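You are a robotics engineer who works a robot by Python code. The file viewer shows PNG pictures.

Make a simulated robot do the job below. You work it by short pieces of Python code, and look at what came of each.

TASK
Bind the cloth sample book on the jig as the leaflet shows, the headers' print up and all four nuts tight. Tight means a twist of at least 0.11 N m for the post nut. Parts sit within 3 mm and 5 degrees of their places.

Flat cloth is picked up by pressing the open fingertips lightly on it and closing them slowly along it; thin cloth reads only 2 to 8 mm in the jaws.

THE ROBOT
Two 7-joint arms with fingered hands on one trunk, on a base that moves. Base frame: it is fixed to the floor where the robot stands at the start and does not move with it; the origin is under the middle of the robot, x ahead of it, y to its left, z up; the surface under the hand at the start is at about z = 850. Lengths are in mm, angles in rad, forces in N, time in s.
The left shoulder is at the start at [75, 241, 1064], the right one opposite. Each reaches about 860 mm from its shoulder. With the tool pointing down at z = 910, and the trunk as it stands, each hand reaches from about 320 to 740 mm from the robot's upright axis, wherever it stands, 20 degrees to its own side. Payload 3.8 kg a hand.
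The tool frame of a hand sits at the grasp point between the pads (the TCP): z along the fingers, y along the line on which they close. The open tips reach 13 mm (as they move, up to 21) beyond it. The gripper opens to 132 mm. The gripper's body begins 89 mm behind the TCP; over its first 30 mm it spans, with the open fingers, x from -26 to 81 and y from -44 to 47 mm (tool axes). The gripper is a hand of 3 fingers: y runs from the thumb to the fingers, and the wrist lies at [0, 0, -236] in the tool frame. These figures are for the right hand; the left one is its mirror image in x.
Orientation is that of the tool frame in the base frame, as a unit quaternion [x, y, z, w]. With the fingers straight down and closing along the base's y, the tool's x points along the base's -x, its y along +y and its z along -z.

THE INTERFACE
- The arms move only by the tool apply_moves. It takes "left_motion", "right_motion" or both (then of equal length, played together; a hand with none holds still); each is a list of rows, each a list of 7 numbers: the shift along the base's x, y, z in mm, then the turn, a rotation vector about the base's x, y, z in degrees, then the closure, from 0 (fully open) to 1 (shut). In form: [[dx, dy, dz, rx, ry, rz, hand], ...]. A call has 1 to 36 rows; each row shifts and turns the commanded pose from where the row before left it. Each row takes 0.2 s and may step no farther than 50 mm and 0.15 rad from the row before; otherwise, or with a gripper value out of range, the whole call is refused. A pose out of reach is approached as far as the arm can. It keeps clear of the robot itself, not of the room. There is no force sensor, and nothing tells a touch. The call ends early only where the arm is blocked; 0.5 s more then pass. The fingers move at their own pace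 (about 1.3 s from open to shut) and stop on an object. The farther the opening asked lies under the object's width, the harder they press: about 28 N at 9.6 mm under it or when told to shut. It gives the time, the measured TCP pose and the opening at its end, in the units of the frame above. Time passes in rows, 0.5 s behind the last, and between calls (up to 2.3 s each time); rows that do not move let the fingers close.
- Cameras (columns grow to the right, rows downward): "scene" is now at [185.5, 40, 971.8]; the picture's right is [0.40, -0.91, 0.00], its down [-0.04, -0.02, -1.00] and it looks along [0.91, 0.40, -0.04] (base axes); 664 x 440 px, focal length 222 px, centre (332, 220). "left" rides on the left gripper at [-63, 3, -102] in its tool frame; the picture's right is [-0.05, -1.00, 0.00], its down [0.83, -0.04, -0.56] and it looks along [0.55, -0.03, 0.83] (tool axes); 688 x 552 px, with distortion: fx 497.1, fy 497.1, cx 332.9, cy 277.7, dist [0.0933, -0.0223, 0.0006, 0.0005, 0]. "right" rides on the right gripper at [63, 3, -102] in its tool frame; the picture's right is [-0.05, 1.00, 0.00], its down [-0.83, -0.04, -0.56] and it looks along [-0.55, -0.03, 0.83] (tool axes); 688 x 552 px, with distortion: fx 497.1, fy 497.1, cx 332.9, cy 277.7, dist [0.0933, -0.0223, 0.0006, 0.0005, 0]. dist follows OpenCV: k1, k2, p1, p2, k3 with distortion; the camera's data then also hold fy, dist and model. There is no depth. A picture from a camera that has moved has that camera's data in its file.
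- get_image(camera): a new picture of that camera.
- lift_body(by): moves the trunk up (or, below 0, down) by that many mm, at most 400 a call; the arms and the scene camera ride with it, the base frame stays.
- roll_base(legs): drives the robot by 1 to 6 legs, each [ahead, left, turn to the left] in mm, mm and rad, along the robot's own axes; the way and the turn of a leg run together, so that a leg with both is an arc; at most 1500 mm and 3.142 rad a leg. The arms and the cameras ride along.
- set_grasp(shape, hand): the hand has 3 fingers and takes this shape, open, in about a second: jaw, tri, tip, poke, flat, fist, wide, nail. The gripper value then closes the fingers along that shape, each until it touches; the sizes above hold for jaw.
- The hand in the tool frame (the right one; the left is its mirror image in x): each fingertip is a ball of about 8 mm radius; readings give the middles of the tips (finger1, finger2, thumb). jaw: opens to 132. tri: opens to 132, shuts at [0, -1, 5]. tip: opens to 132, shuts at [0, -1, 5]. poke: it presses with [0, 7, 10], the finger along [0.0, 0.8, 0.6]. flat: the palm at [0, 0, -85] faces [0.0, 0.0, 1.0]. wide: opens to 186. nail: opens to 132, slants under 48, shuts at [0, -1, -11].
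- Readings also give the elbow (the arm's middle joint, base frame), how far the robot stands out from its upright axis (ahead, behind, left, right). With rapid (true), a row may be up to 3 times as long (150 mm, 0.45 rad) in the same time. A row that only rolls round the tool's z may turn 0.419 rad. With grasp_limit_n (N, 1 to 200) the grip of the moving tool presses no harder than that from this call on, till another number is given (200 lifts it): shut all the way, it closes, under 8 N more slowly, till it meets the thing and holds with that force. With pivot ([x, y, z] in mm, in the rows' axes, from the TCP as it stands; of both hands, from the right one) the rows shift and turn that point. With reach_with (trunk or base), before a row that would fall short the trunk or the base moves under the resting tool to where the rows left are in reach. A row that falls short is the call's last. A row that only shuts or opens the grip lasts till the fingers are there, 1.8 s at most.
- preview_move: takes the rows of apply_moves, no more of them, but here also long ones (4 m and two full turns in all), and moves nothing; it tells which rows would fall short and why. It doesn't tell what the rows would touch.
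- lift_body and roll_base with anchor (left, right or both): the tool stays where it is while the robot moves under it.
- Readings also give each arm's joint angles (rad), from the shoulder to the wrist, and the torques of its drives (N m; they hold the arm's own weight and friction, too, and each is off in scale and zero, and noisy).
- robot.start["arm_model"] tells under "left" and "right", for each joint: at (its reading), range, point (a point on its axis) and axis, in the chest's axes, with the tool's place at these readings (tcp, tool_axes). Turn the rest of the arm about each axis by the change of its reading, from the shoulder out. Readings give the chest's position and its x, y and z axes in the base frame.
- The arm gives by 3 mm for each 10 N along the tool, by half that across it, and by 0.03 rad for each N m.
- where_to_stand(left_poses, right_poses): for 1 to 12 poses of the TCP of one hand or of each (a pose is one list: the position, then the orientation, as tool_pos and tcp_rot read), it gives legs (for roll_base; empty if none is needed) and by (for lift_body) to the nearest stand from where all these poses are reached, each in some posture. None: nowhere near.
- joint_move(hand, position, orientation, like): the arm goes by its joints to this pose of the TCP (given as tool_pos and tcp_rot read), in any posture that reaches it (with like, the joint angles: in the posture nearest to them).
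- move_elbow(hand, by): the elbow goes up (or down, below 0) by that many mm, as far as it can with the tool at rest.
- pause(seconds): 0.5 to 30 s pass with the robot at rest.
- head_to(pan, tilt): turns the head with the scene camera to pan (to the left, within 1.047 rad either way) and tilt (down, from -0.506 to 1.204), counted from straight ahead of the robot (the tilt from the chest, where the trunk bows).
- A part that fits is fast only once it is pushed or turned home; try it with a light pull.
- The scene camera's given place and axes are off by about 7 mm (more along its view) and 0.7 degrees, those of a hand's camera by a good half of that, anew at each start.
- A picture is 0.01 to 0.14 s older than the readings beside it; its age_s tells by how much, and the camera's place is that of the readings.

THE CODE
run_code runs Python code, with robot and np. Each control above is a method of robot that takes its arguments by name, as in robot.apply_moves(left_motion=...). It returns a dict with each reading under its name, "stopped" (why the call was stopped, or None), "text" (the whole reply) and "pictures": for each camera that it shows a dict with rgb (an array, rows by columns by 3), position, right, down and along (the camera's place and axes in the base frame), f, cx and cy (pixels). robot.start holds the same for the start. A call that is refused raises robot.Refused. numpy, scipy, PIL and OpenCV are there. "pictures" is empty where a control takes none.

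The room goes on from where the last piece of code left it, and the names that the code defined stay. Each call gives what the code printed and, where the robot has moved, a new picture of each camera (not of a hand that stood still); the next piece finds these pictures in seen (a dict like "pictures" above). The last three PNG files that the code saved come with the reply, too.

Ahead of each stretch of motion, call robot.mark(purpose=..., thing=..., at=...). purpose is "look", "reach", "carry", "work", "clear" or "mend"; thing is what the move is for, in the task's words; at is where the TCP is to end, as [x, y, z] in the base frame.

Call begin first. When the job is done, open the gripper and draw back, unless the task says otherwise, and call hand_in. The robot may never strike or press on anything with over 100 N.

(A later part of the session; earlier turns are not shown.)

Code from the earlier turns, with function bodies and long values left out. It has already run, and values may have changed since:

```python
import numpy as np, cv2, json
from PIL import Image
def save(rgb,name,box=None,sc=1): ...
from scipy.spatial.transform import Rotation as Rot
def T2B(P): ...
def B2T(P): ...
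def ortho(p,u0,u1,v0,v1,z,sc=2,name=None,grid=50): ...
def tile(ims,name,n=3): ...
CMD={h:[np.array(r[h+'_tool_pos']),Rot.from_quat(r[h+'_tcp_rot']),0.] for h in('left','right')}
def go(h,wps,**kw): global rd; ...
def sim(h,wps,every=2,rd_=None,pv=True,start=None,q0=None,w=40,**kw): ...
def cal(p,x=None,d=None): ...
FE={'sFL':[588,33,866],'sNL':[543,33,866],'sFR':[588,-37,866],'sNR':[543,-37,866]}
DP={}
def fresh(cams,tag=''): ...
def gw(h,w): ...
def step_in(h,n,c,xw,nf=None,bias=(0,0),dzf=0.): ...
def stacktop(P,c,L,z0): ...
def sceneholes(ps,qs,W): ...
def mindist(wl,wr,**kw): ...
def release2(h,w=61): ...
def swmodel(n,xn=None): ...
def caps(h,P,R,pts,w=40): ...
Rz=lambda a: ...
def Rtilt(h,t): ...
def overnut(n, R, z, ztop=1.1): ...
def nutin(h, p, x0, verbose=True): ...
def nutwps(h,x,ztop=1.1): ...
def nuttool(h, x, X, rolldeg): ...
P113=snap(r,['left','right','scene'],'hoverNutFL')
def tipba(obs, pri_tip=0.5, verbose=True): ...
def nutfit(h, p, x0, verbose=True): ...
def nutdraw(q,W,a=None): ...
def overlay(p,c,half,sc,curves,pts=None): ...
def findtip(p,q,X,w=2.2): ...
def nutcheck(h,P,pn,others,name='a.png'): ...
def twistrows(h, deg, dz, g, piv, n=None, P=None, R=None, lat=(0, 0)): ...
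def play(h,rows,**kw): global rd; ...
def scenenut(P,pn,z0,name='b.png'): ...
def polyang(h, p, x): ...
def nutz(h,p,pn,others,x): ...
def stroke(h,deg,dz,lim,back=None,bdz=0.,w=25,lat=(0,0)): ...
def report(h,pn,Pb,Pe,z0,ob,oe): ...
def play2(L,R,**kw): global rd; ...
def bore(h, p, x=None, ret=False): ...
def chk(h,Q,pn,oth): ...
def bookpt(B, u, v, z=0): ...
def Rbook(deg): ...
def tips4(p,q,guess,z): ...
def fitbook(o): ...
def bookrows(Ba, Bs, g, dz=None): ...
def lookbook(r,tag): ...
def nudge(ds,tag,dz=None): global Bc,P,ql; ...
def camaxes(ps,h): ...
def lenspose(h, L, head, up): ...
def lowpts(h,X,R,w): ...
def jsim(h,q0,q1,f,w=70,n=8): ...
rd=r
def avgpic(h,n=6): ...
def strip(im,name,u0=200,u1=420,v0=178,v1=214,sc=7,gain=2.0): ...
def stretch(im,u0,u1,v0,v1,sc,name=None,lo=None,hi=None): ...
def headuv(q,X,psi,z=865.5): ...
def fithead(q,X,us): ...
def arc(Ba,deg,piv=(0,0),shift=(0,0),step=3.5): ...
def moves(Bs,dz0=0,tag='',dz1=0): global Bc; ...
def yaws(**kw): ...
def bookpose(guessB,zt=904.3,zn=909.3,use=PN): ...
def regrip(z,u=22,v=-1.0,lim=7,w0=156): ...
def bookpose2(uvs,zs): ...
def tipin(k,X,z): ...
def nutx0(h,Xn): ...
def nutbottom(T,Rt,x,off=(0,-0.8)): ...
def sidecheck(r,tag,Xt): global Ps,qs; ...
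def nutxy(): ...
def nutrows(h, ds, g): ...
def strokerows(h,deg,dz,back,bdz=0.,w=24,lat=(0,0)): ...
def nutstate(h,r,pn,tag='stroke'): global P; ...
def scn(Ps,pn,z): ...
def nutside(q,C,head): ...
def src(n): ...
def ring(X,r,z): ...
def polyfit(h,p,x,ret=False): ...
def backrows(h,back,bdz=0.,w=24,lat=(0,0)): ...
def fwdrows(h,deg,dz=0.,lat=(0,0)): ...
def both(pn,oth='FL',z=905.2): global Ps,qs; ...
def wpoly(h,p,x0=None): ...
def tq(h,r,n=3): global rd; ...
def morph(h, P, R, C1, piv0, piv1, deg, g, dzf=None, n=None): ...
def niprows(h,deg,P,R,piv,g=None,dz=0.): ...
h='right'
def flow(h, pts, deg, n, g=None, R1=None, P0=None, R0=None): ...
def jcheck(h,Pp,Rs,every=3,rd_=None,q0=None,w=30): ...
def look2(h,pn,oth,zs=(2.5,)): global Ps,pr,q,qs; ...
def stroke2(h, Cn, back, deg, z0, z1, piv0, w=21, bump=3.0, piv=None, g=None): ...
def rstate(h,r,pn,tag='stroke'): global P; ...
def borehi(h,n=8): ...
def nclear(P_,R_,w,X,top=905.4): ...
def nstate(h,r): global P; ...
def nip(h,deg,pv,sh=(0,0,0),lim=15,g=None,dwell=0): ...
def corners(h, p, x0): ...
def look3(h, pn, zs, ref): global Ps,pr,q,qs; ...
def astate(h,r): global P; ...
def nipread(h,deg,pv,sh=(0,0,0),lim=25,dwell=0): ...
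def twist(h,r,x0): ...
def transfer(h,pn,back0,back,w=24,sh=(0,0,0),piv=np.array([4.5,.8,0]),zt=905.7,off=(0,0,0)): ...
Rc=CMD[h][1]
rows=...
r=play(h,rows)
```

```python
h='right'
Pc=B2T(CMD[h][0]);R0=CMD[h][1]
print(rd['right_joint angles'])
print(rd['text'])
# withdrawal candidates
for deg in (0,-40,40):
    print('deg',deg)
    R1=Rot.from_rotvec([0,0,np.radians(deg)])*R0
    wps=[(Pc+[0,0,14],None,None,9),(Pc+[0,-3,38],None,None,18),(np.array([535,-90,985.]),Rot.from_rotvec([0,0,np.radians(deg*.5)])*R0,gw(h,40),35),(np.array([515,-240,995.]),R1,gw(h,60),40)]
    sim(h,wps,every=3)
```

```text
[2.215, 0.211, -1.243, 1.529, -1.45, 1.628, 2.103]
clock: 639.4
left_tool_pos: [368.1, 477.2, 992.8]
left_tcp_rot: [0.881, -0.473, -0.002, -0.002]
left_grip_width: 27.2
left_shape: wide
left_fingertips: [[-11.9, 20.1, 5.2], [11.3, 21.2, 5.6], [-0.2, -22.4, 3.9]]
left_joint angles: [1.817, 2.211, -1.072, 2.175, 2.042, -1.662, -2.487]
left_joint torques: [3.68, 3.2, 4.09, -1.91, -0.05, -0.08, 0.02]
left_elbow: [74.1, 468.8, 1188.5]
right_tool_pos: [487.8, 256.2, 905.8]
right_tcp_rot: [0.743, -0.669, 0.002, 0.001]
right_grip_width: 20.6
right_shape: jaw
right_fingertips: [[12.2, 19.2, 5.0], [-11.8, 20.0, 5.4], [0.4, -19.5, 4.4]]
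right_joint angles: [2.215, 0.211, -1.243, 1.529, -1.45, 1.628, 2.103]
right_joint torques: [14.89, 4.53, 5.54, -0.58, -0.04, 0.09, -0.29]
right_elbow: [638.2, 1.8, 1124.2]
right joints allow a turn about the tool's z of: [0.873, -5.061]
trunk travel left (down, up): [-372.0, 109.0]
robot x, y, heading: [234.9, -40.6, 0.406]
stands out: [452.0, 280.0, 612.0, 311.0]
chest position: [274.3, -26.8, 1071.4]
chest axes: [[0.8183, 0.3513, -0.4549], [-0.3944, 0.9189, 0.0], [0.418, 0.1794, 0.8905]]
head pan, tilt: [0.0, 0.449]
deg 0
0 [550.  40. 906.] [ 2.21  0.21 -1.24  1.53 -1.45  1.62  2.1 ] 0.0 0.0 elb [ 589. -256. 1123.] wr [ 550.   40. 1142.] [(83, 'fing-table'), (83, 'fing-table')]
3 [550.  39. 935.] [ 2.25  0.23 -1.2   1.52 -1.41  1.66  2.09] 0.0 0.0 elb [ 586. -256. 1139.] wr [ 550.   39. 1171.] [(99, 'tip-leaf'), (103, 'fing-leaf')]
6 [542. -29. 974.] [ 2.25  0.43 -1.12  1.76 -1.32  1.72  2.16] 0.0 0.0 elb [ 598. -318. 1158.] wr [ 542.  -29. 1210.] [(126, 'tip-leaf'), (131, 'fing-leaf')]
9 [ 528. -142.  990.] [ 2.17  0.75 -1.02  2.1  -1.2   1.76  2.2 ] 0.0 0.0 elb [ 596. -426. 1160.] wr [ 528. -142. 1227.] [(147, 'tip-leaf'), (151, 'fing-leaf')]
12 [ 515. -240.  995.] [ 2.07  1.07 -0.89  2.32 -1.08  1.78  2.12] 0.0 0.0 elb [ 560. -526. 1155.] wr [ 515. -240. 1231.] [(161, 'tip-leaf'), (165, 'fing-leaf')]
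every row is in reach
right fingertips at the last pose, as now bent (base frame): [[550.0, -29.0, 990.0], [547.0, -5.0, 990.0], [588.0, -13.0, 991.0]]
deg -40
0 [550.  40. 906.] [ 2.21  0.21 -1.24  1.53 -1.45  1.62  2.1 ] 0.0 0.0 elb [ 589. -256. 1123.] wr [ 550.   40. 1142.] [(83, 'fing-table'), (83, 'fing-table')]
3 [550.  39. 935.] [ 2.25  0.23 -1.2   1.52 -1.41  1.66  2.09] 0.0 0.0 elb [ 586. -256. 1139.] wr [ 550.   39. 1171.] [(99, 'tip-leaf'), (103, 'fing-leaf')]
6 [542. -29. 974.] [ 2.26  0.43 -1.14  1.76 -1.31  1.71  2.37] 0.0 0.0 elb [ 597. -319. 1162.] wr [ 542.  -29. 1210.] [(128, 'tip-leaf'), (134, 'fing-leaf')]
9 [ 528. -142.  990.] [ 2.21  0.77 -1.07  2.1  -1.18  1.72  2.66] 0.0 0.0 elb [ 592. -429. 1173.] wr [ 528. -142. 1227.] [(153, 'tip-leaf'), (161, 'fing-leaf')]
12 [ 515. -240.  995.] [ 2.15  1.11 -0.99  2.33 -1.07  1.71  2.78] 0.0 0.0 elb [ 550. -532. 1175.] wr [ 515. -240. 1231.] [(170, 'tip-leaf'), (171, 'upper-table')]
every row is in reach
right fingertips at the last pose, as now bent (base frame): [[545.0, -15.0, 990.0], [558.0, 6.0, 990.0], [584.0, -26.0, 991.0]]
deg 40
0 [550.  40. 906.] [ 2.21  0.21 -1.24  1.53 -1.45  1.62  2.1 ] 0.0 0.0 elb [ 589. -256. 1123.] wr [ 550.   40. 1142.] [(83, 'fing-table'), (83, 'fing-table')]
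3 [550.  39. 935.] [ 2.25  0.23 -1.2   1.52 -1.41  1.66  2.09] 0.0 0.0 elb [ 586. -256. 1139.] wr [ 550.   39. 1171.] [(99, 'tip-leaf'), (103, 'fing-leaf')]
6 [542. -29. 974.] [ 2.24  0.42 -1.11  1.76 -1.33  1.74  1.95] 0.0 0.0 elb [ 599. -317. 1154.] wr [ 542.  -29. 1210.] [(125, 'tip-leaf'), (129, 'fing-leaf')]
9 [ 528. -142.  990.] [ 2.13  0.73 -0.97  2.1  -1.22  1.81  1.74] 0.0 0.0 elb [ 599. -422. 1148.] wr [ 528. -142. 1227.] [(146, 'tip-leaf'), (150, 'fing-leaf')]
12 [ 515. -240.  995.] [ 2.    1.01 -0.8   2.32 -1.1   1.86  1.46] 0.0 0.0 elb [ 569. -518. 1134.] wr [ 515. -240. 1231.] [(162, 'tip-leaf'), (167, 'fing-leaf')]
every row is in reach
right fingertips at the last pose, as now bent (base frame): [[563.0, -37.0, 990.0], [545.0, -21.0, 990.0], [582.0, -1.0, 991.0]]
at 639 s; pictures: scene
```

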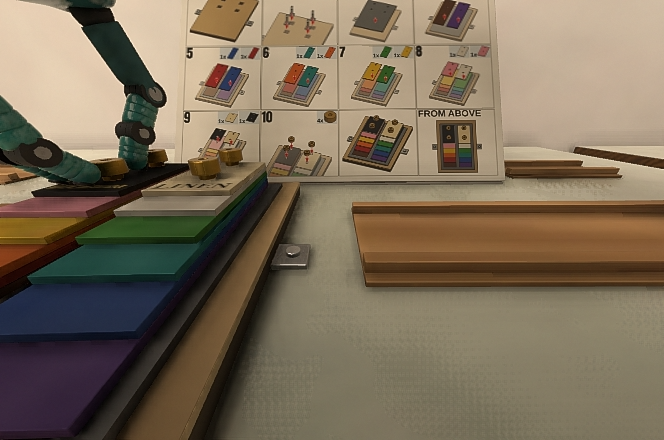

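```python
h='right'
end=np.array([505,-150,1005.])
robot.mark(purpose="clear",thing="post nut",at=[float(x) for x in T2B(end)])
wps=[(Pc+[0,0,14],None,None,9),(Pc+[0,-2,38],None,None,18),(np.array([530,-60,990.]),None,gw(h,45),35),(end,None,gw(h,80),40)]
r=go(h,wps)
print(r['text'])
```

```text
right at [ 505.7 -148.4 1005.3] err [0.7 1.6 0.3] [-0.1  -0.05 -0.29] w 79.7 q [2.25, 0.787, -1.035, 2.157, -1.117, 1.716, 2.246] t 641.9
clock: 641.9
left_tool_pos: [368.1, 477.4, 992.8]
left_tcp_rot: [0.881, -0.473, -0.002, -0.002]
left_grip_width: 27.2
left_shape: wide
left_fingertips: [[-11.9, 20.1, 5.2], [11.3, 21.2, 5.6], [-0.2, -22.4, 3.9]]
left_joint angles: [1.843, 2.208, -1.096, 2.176, 2.035, -1.667, -2.482]
left_joint torques: [3.3, 2.22, 4.07, -1.89, -0.04, -0.16, 0.06]
left_elbow: [74.3, 469.5, 1186.5]
right_tool_pos: [523.1, 64.4, 1005.3]
right_tcp_rot: [0.743, -0.669, 0.001, 0.0]
right_grip_width: 79.7
right_shape: jaw
right_fingertips: [[12.0, 48.0, 5.9], [-12.1, 48.7, 6.5], [0.2, -48.4, 5.5]]
right_joint angles: [2.25, 0.787, -1.035, 2.157, -1.117, 1.716, 2.246]
right_joint torques: [13.26, 2.81, 5.0, -1.83, 0.09, 0.14, -0.3]
right_elbow: [708.9, -162.8, 1187.1]
right joints allow a turn about the tool's z of: [1.047, -5.236]
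trunk travel left (down, up): [-372.0, 109.0]
robot x, y, heading: [234.9, -40.6, 0.406]
stands out: [462.0, 280.0, 613.0, 366.0]
chest position: [273.1, -25.5, 1072.2]
chest axes: [[0.819, 0.3515, -0.4535], [-0.3945, 0.9189, -0.0001], [0.4167, 0.179, 0.8912]]
head pan, tilt: [0.0, 0.449]
at 642 s; pictures: scene, right
```

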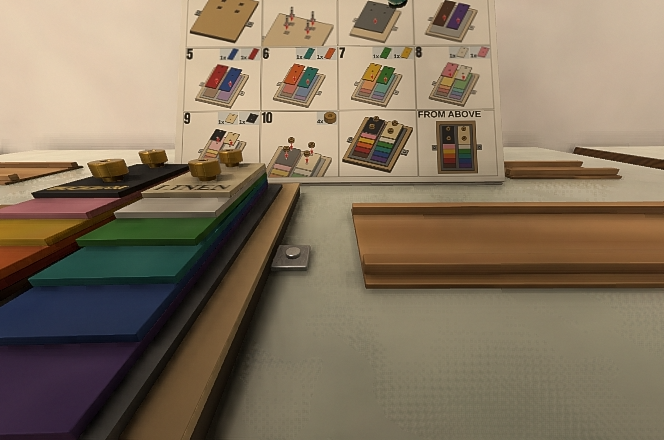

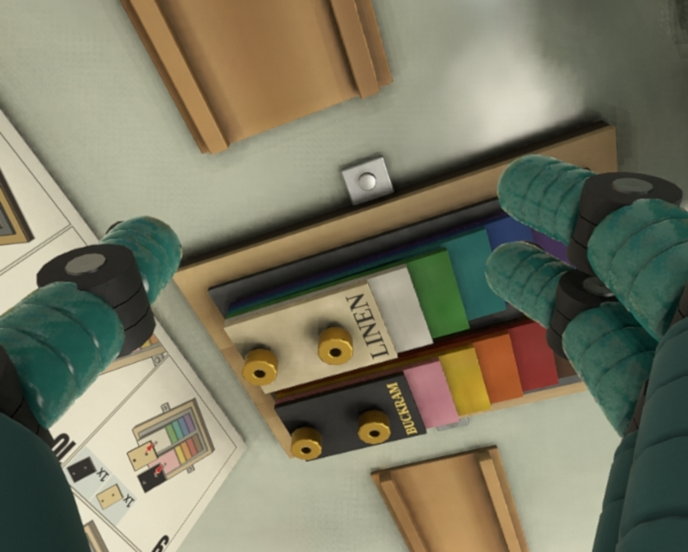

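```python
A=avgpic('right',6);Pr=dict(fresh(['right'],'x')['right']);Pr['rgb']=np.clip(255*(A/255)**.8,0,255).astype(np.uint8)
try:
    pr=cal(Pr)
except Exception as e:
    print('cal',e);pr=Pr
ims=[ortho(pr,340,660,-110,140,z,sc=3) for z in (897,872)]
tile(ims,'o.png',2)
save(Pr['rgb'],'r.png',(150,130,650,500),3)
A=avgpic('scene',8);S=np.clip(255*(A/255)**.7,0,255).astype(np.uint8)
save(S,'s.png',(0,90,510,300),3)
```

```text
at 642 s; pictures: o.png, r.png, s.png
```

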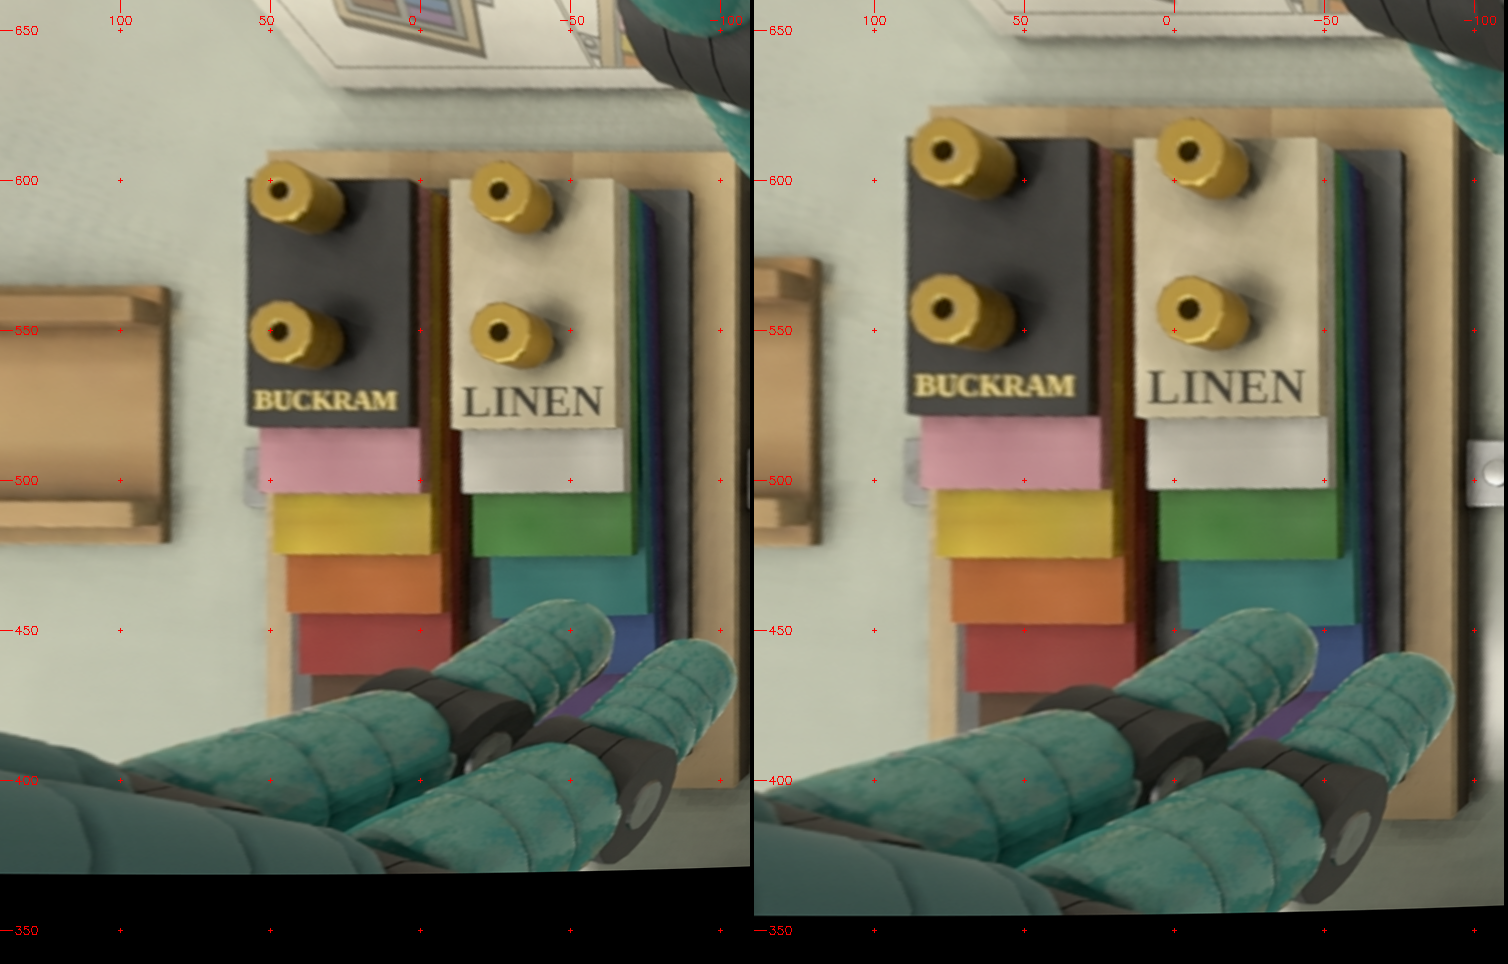

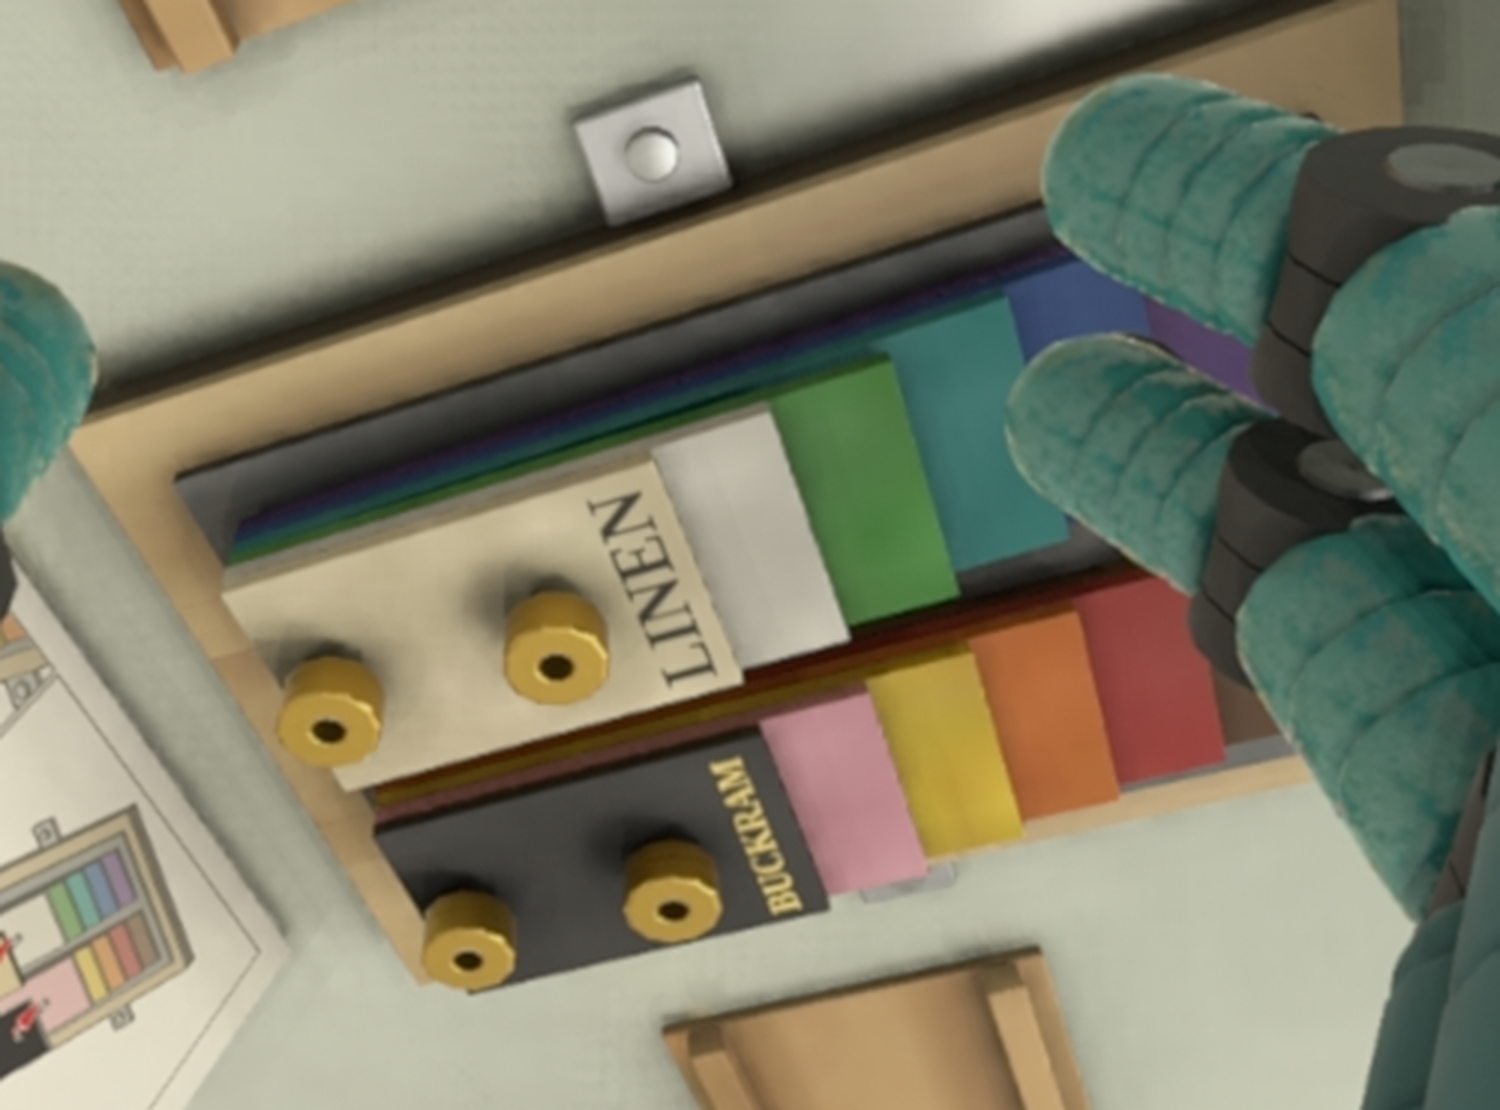

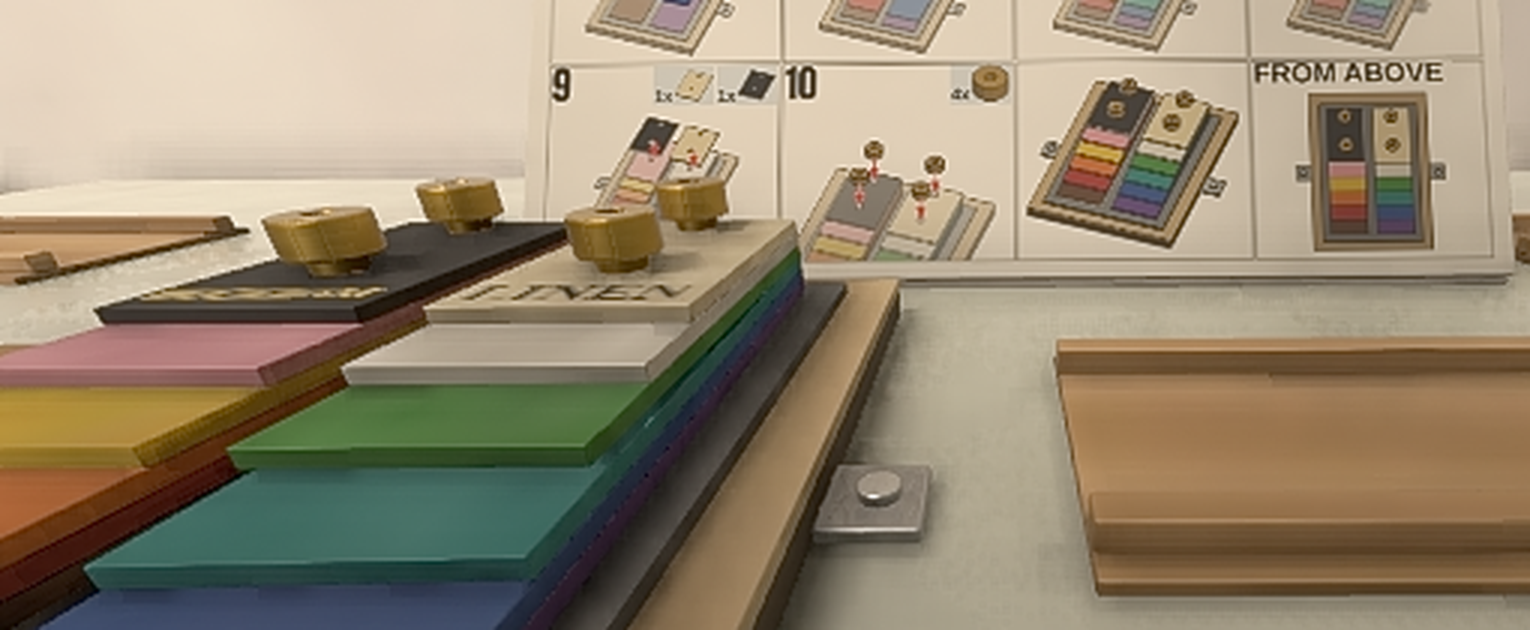

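```python
print({k:(np.round(v,1) if hasattr(v,'__len__') else v) for k,v in FE.items()} if isinstance(FE,dict) else FE)
zs=[893,889,885,881,877,873]
us=[(515,605),(495,518),(474,497),(452,476),(430,455),(405,433)]
sc=5
strips=[]
for z,(a,b) in zip(zs,us):
    im=ortho(pr,a,b,-95,85,z,sc=sc,grid=0);strips.append(im)
im=np.ascontiguousarray(np.vstack(strips))
for v in range(-90,85,10):
    x=int((85-v)*sc);cv2.line(im,(x,0),(x,10),(255,0,0),1);cv2.putText(im,str(v),(x-10,22),0,.4,(255,0,0),1)
Image.fromarray(im).save('l.png')
```

```text
{'sFL': array([591.3,  35.7, 863.7]), 'sNL': array([546.2,  35.8, 863.7]), 'sFR': array([591.1, -34.3, 863.7]), 'sNR': array([546. , -34.2, 863.7]), 'yellowF': array([ 570.2, -177. ,  865.5]), 'yellowN': array([ 525.2, -176.9,  865.5]), 'blueF': array([ 592. , -253.2,  865.5]), 'blueN': array([ 547. , -253. ,  865.5]), 'pinkF': array([ 559.3, -329.2,  865.5]), 'pinkN': array([ 514.3, -328.8,  865.5]), 'purpleF': array([ 602.5, -405.2,  865.5]), 'purpleN': array([ 557.5, -405.1,  865.5]), 'orangeF': array([ 580.2, -481.2,  865.5]), 'orangeN': array([ 535.2, -481. ,  865.5]), 'blackF': array([ 752.7, -411.8,  865.3]), 'blackN': array([ 707.7, -411.7,  865.3]), 'creamF': array([ 752.6, -487.9,  865.3]), 'creamN': array([ 707.6, -487.8,  865.3]), 'greenF': array([571. , 178.9, 865.5]), 'greenN': array([526. , 179.1, 865.5]), 'brownF': array([604.2, 254.9, 865.5]), 'brownN': array([559.2, 255. , 865.5]), 'whiteF': array([560.5, 330.9, 865.5]), 'whiteN': array([515.5, 330.4, 865.5]), 'redF': array([593.7, 406.8, 865.5]), 'redN': array([548.7, 406.9, 865.5]), 'tealF': array([583. , 482.8, 865.5]), 'tealN': array([538. , 482.7, 865.5]), 'boardA': array([759.5, 433.9, 864.9]), 'boardB': array([689.2, 434.1, 864.9]), 'nutR1': array([ 897.7, -454.2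,  863.8]), 'nutR2': array([ 893.9, -404.8,  863.8]), 'nutL1': array([888.5, 199. , 863.8]), 'nutL2': array([919.9, 301.1, 863.8]), 'headA': array([947.2, -27.9, 853. ]), 'headB': array([912.8,  54.8, 853. ]), 'headL': array([384.9, 297.3, 853. ]), 'tipB': array([912.7,  55. , 890. ]), 'tipL': array([384.9, 297.3, 890. ]), 'tipA': array([947.3, -28.1, 890. ]), 'headR': array([ 369.4, -375.6,  853. ]), 'tipR': array([ 369.6, -375.3,  890. ]), 'boardC': array([759.7, 479.1, 864.9]), 'boardD': array([689.3, 479.2, 864.9]), 'ptFL': array([590.8,  35.5, 900.4]), 'ptNL': array([545.8,  35.8, 900.4]), 'ptFR': array([591. , -34.5, 900.4]), 'ptNR': array([546.4, -34.5, 900.4]), 'jigFL': array([628. ,  89.9, 863.7]), 'jigFR': array([627.5, -89.5, 863.7]), 'bdFL': array([612.1,  74.6, 867.6]), 'bdFR': array([611.9, -74.8, 867.6])}
at 642 s; pictures: l.png
```

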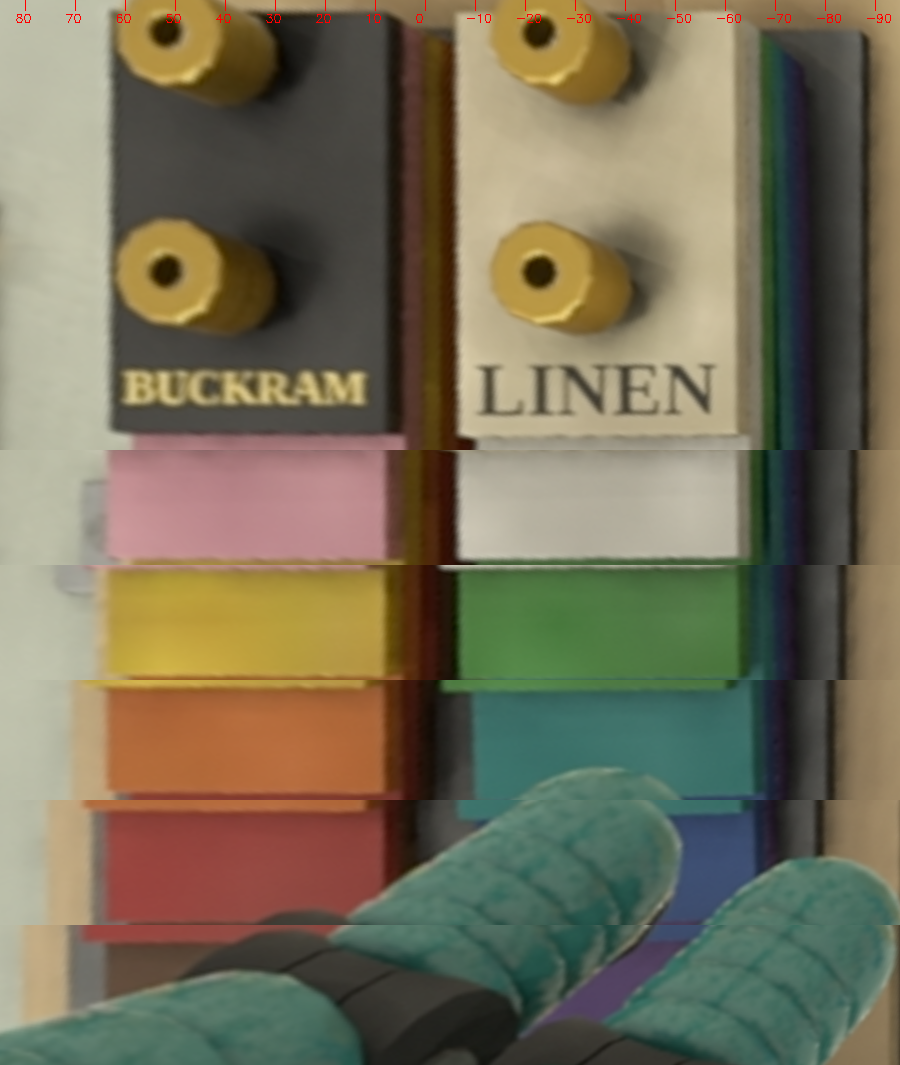

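```python
Ps=dict(fresh(['scene'],'x')['scene']);Ps['rgb']=S
ps=cal(Ps,None,DP[P113['scene']['id']])
print(B2T(ps['position']))
zs=[893,889,885,881,877,873,868.5]
us=[(515,605),(495,518),(474,497),(452,476),(430,455),(405,433),(395,420)]
sc=6
strips=[ortho(ps,a,b,-100,40,z-1.0,sc=sc,grid=0) for z,(a,b) in zip(zs,us)]
im=np.ascontiguousarray(np.vstack(strips))
for v in range(-90,40,10):
    x=int((40-v)*sc);cv2.line(im,(x,0),(x,10),(255,0,0),1);cv2.putText(im,str(v),(x-10,22),0,.4,(255,0,0),1)
Image.fromarray(im).save('l.png')
# right-hand side edges of the lower layers in the hand picture, rectified at the purple layer's height
im=ortho(pr,390,635,-100,-40,872,sc=6,grid=0);im=np.ascontiguousarray(np.clip(255*(im/255.)**.6,0,255).astype(np.uint8))
for v in range(-90,-40,10):
    x=int((-40-v)*6);cv2.line(im,(x,0),(x,10),(255,0,0),1);cv2.putText(im,str(v),(x-10,22),0,.4,(255,0,0),1)
for u in range(400,635,20):
    y=int((635-u)*6);cv2.line(im,(0,y),(10,y),(255,0,0),1);cv2.putText(im,str(u),(12,y+4),0,.4,(255,0,0),1)
Image.fromarray(im).save('e.png')
save(S,'s.png',(0,150,340,440),4)
```

```text
[ 383.51009614 -126.16843399  936.80795116]
at 642 s; pictures: l.png, e.png, s.png
```

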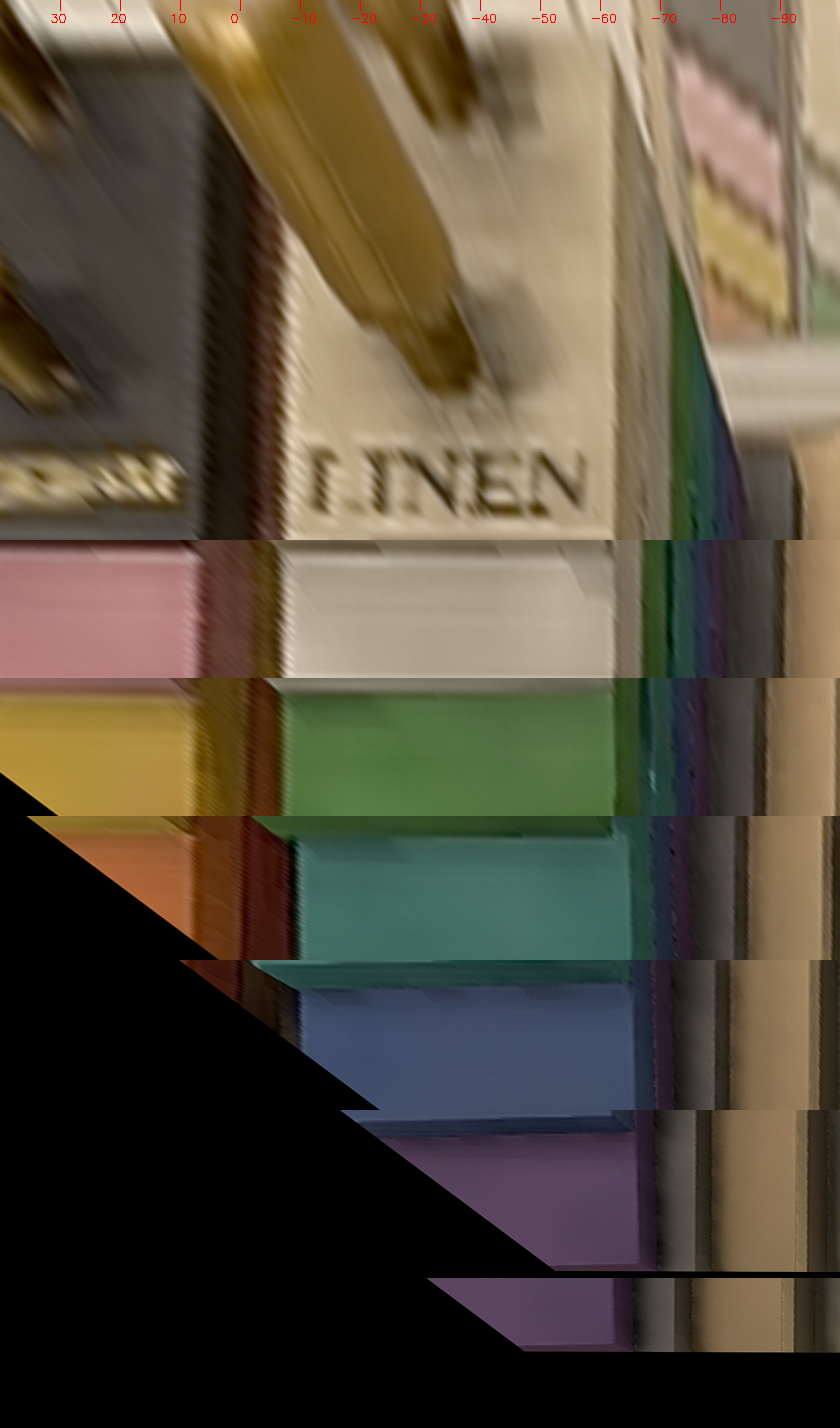

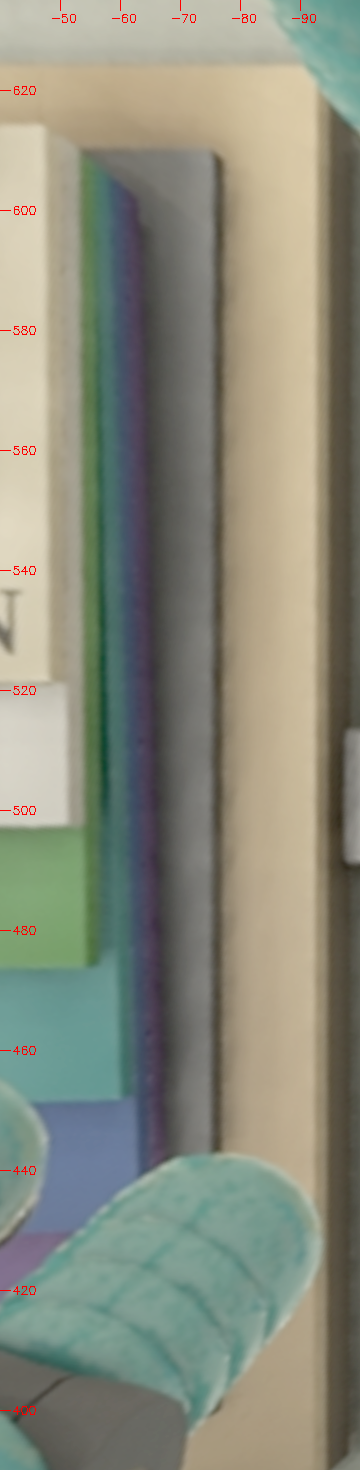

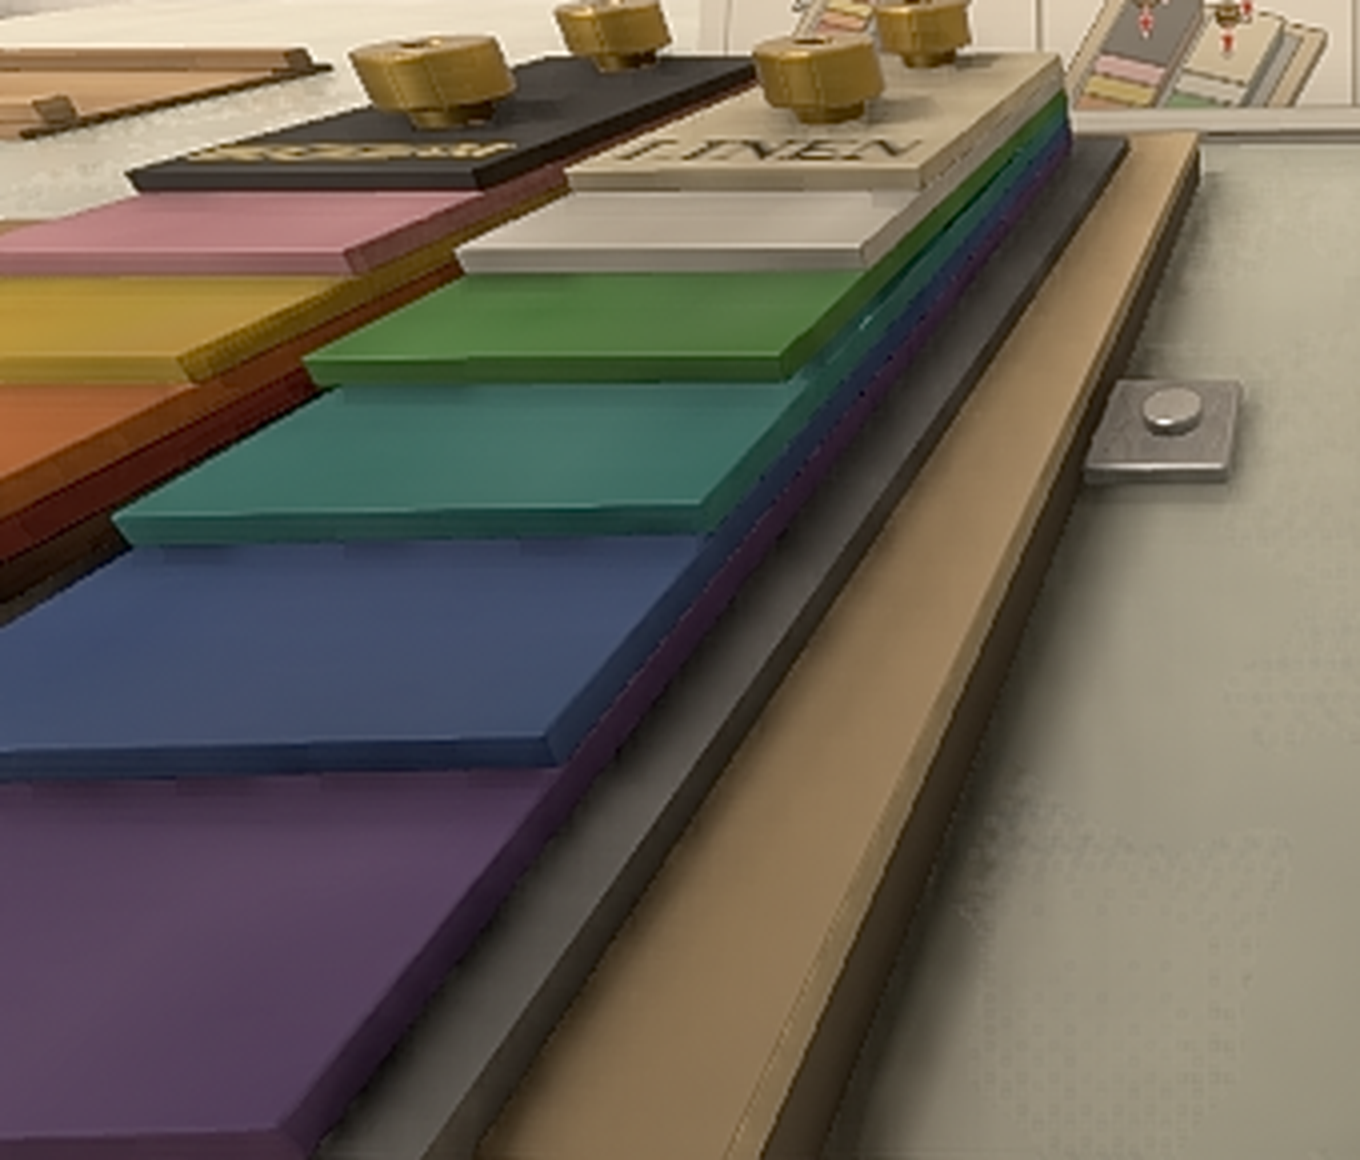

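Request:
hand_in()

```text
Handed in.
```

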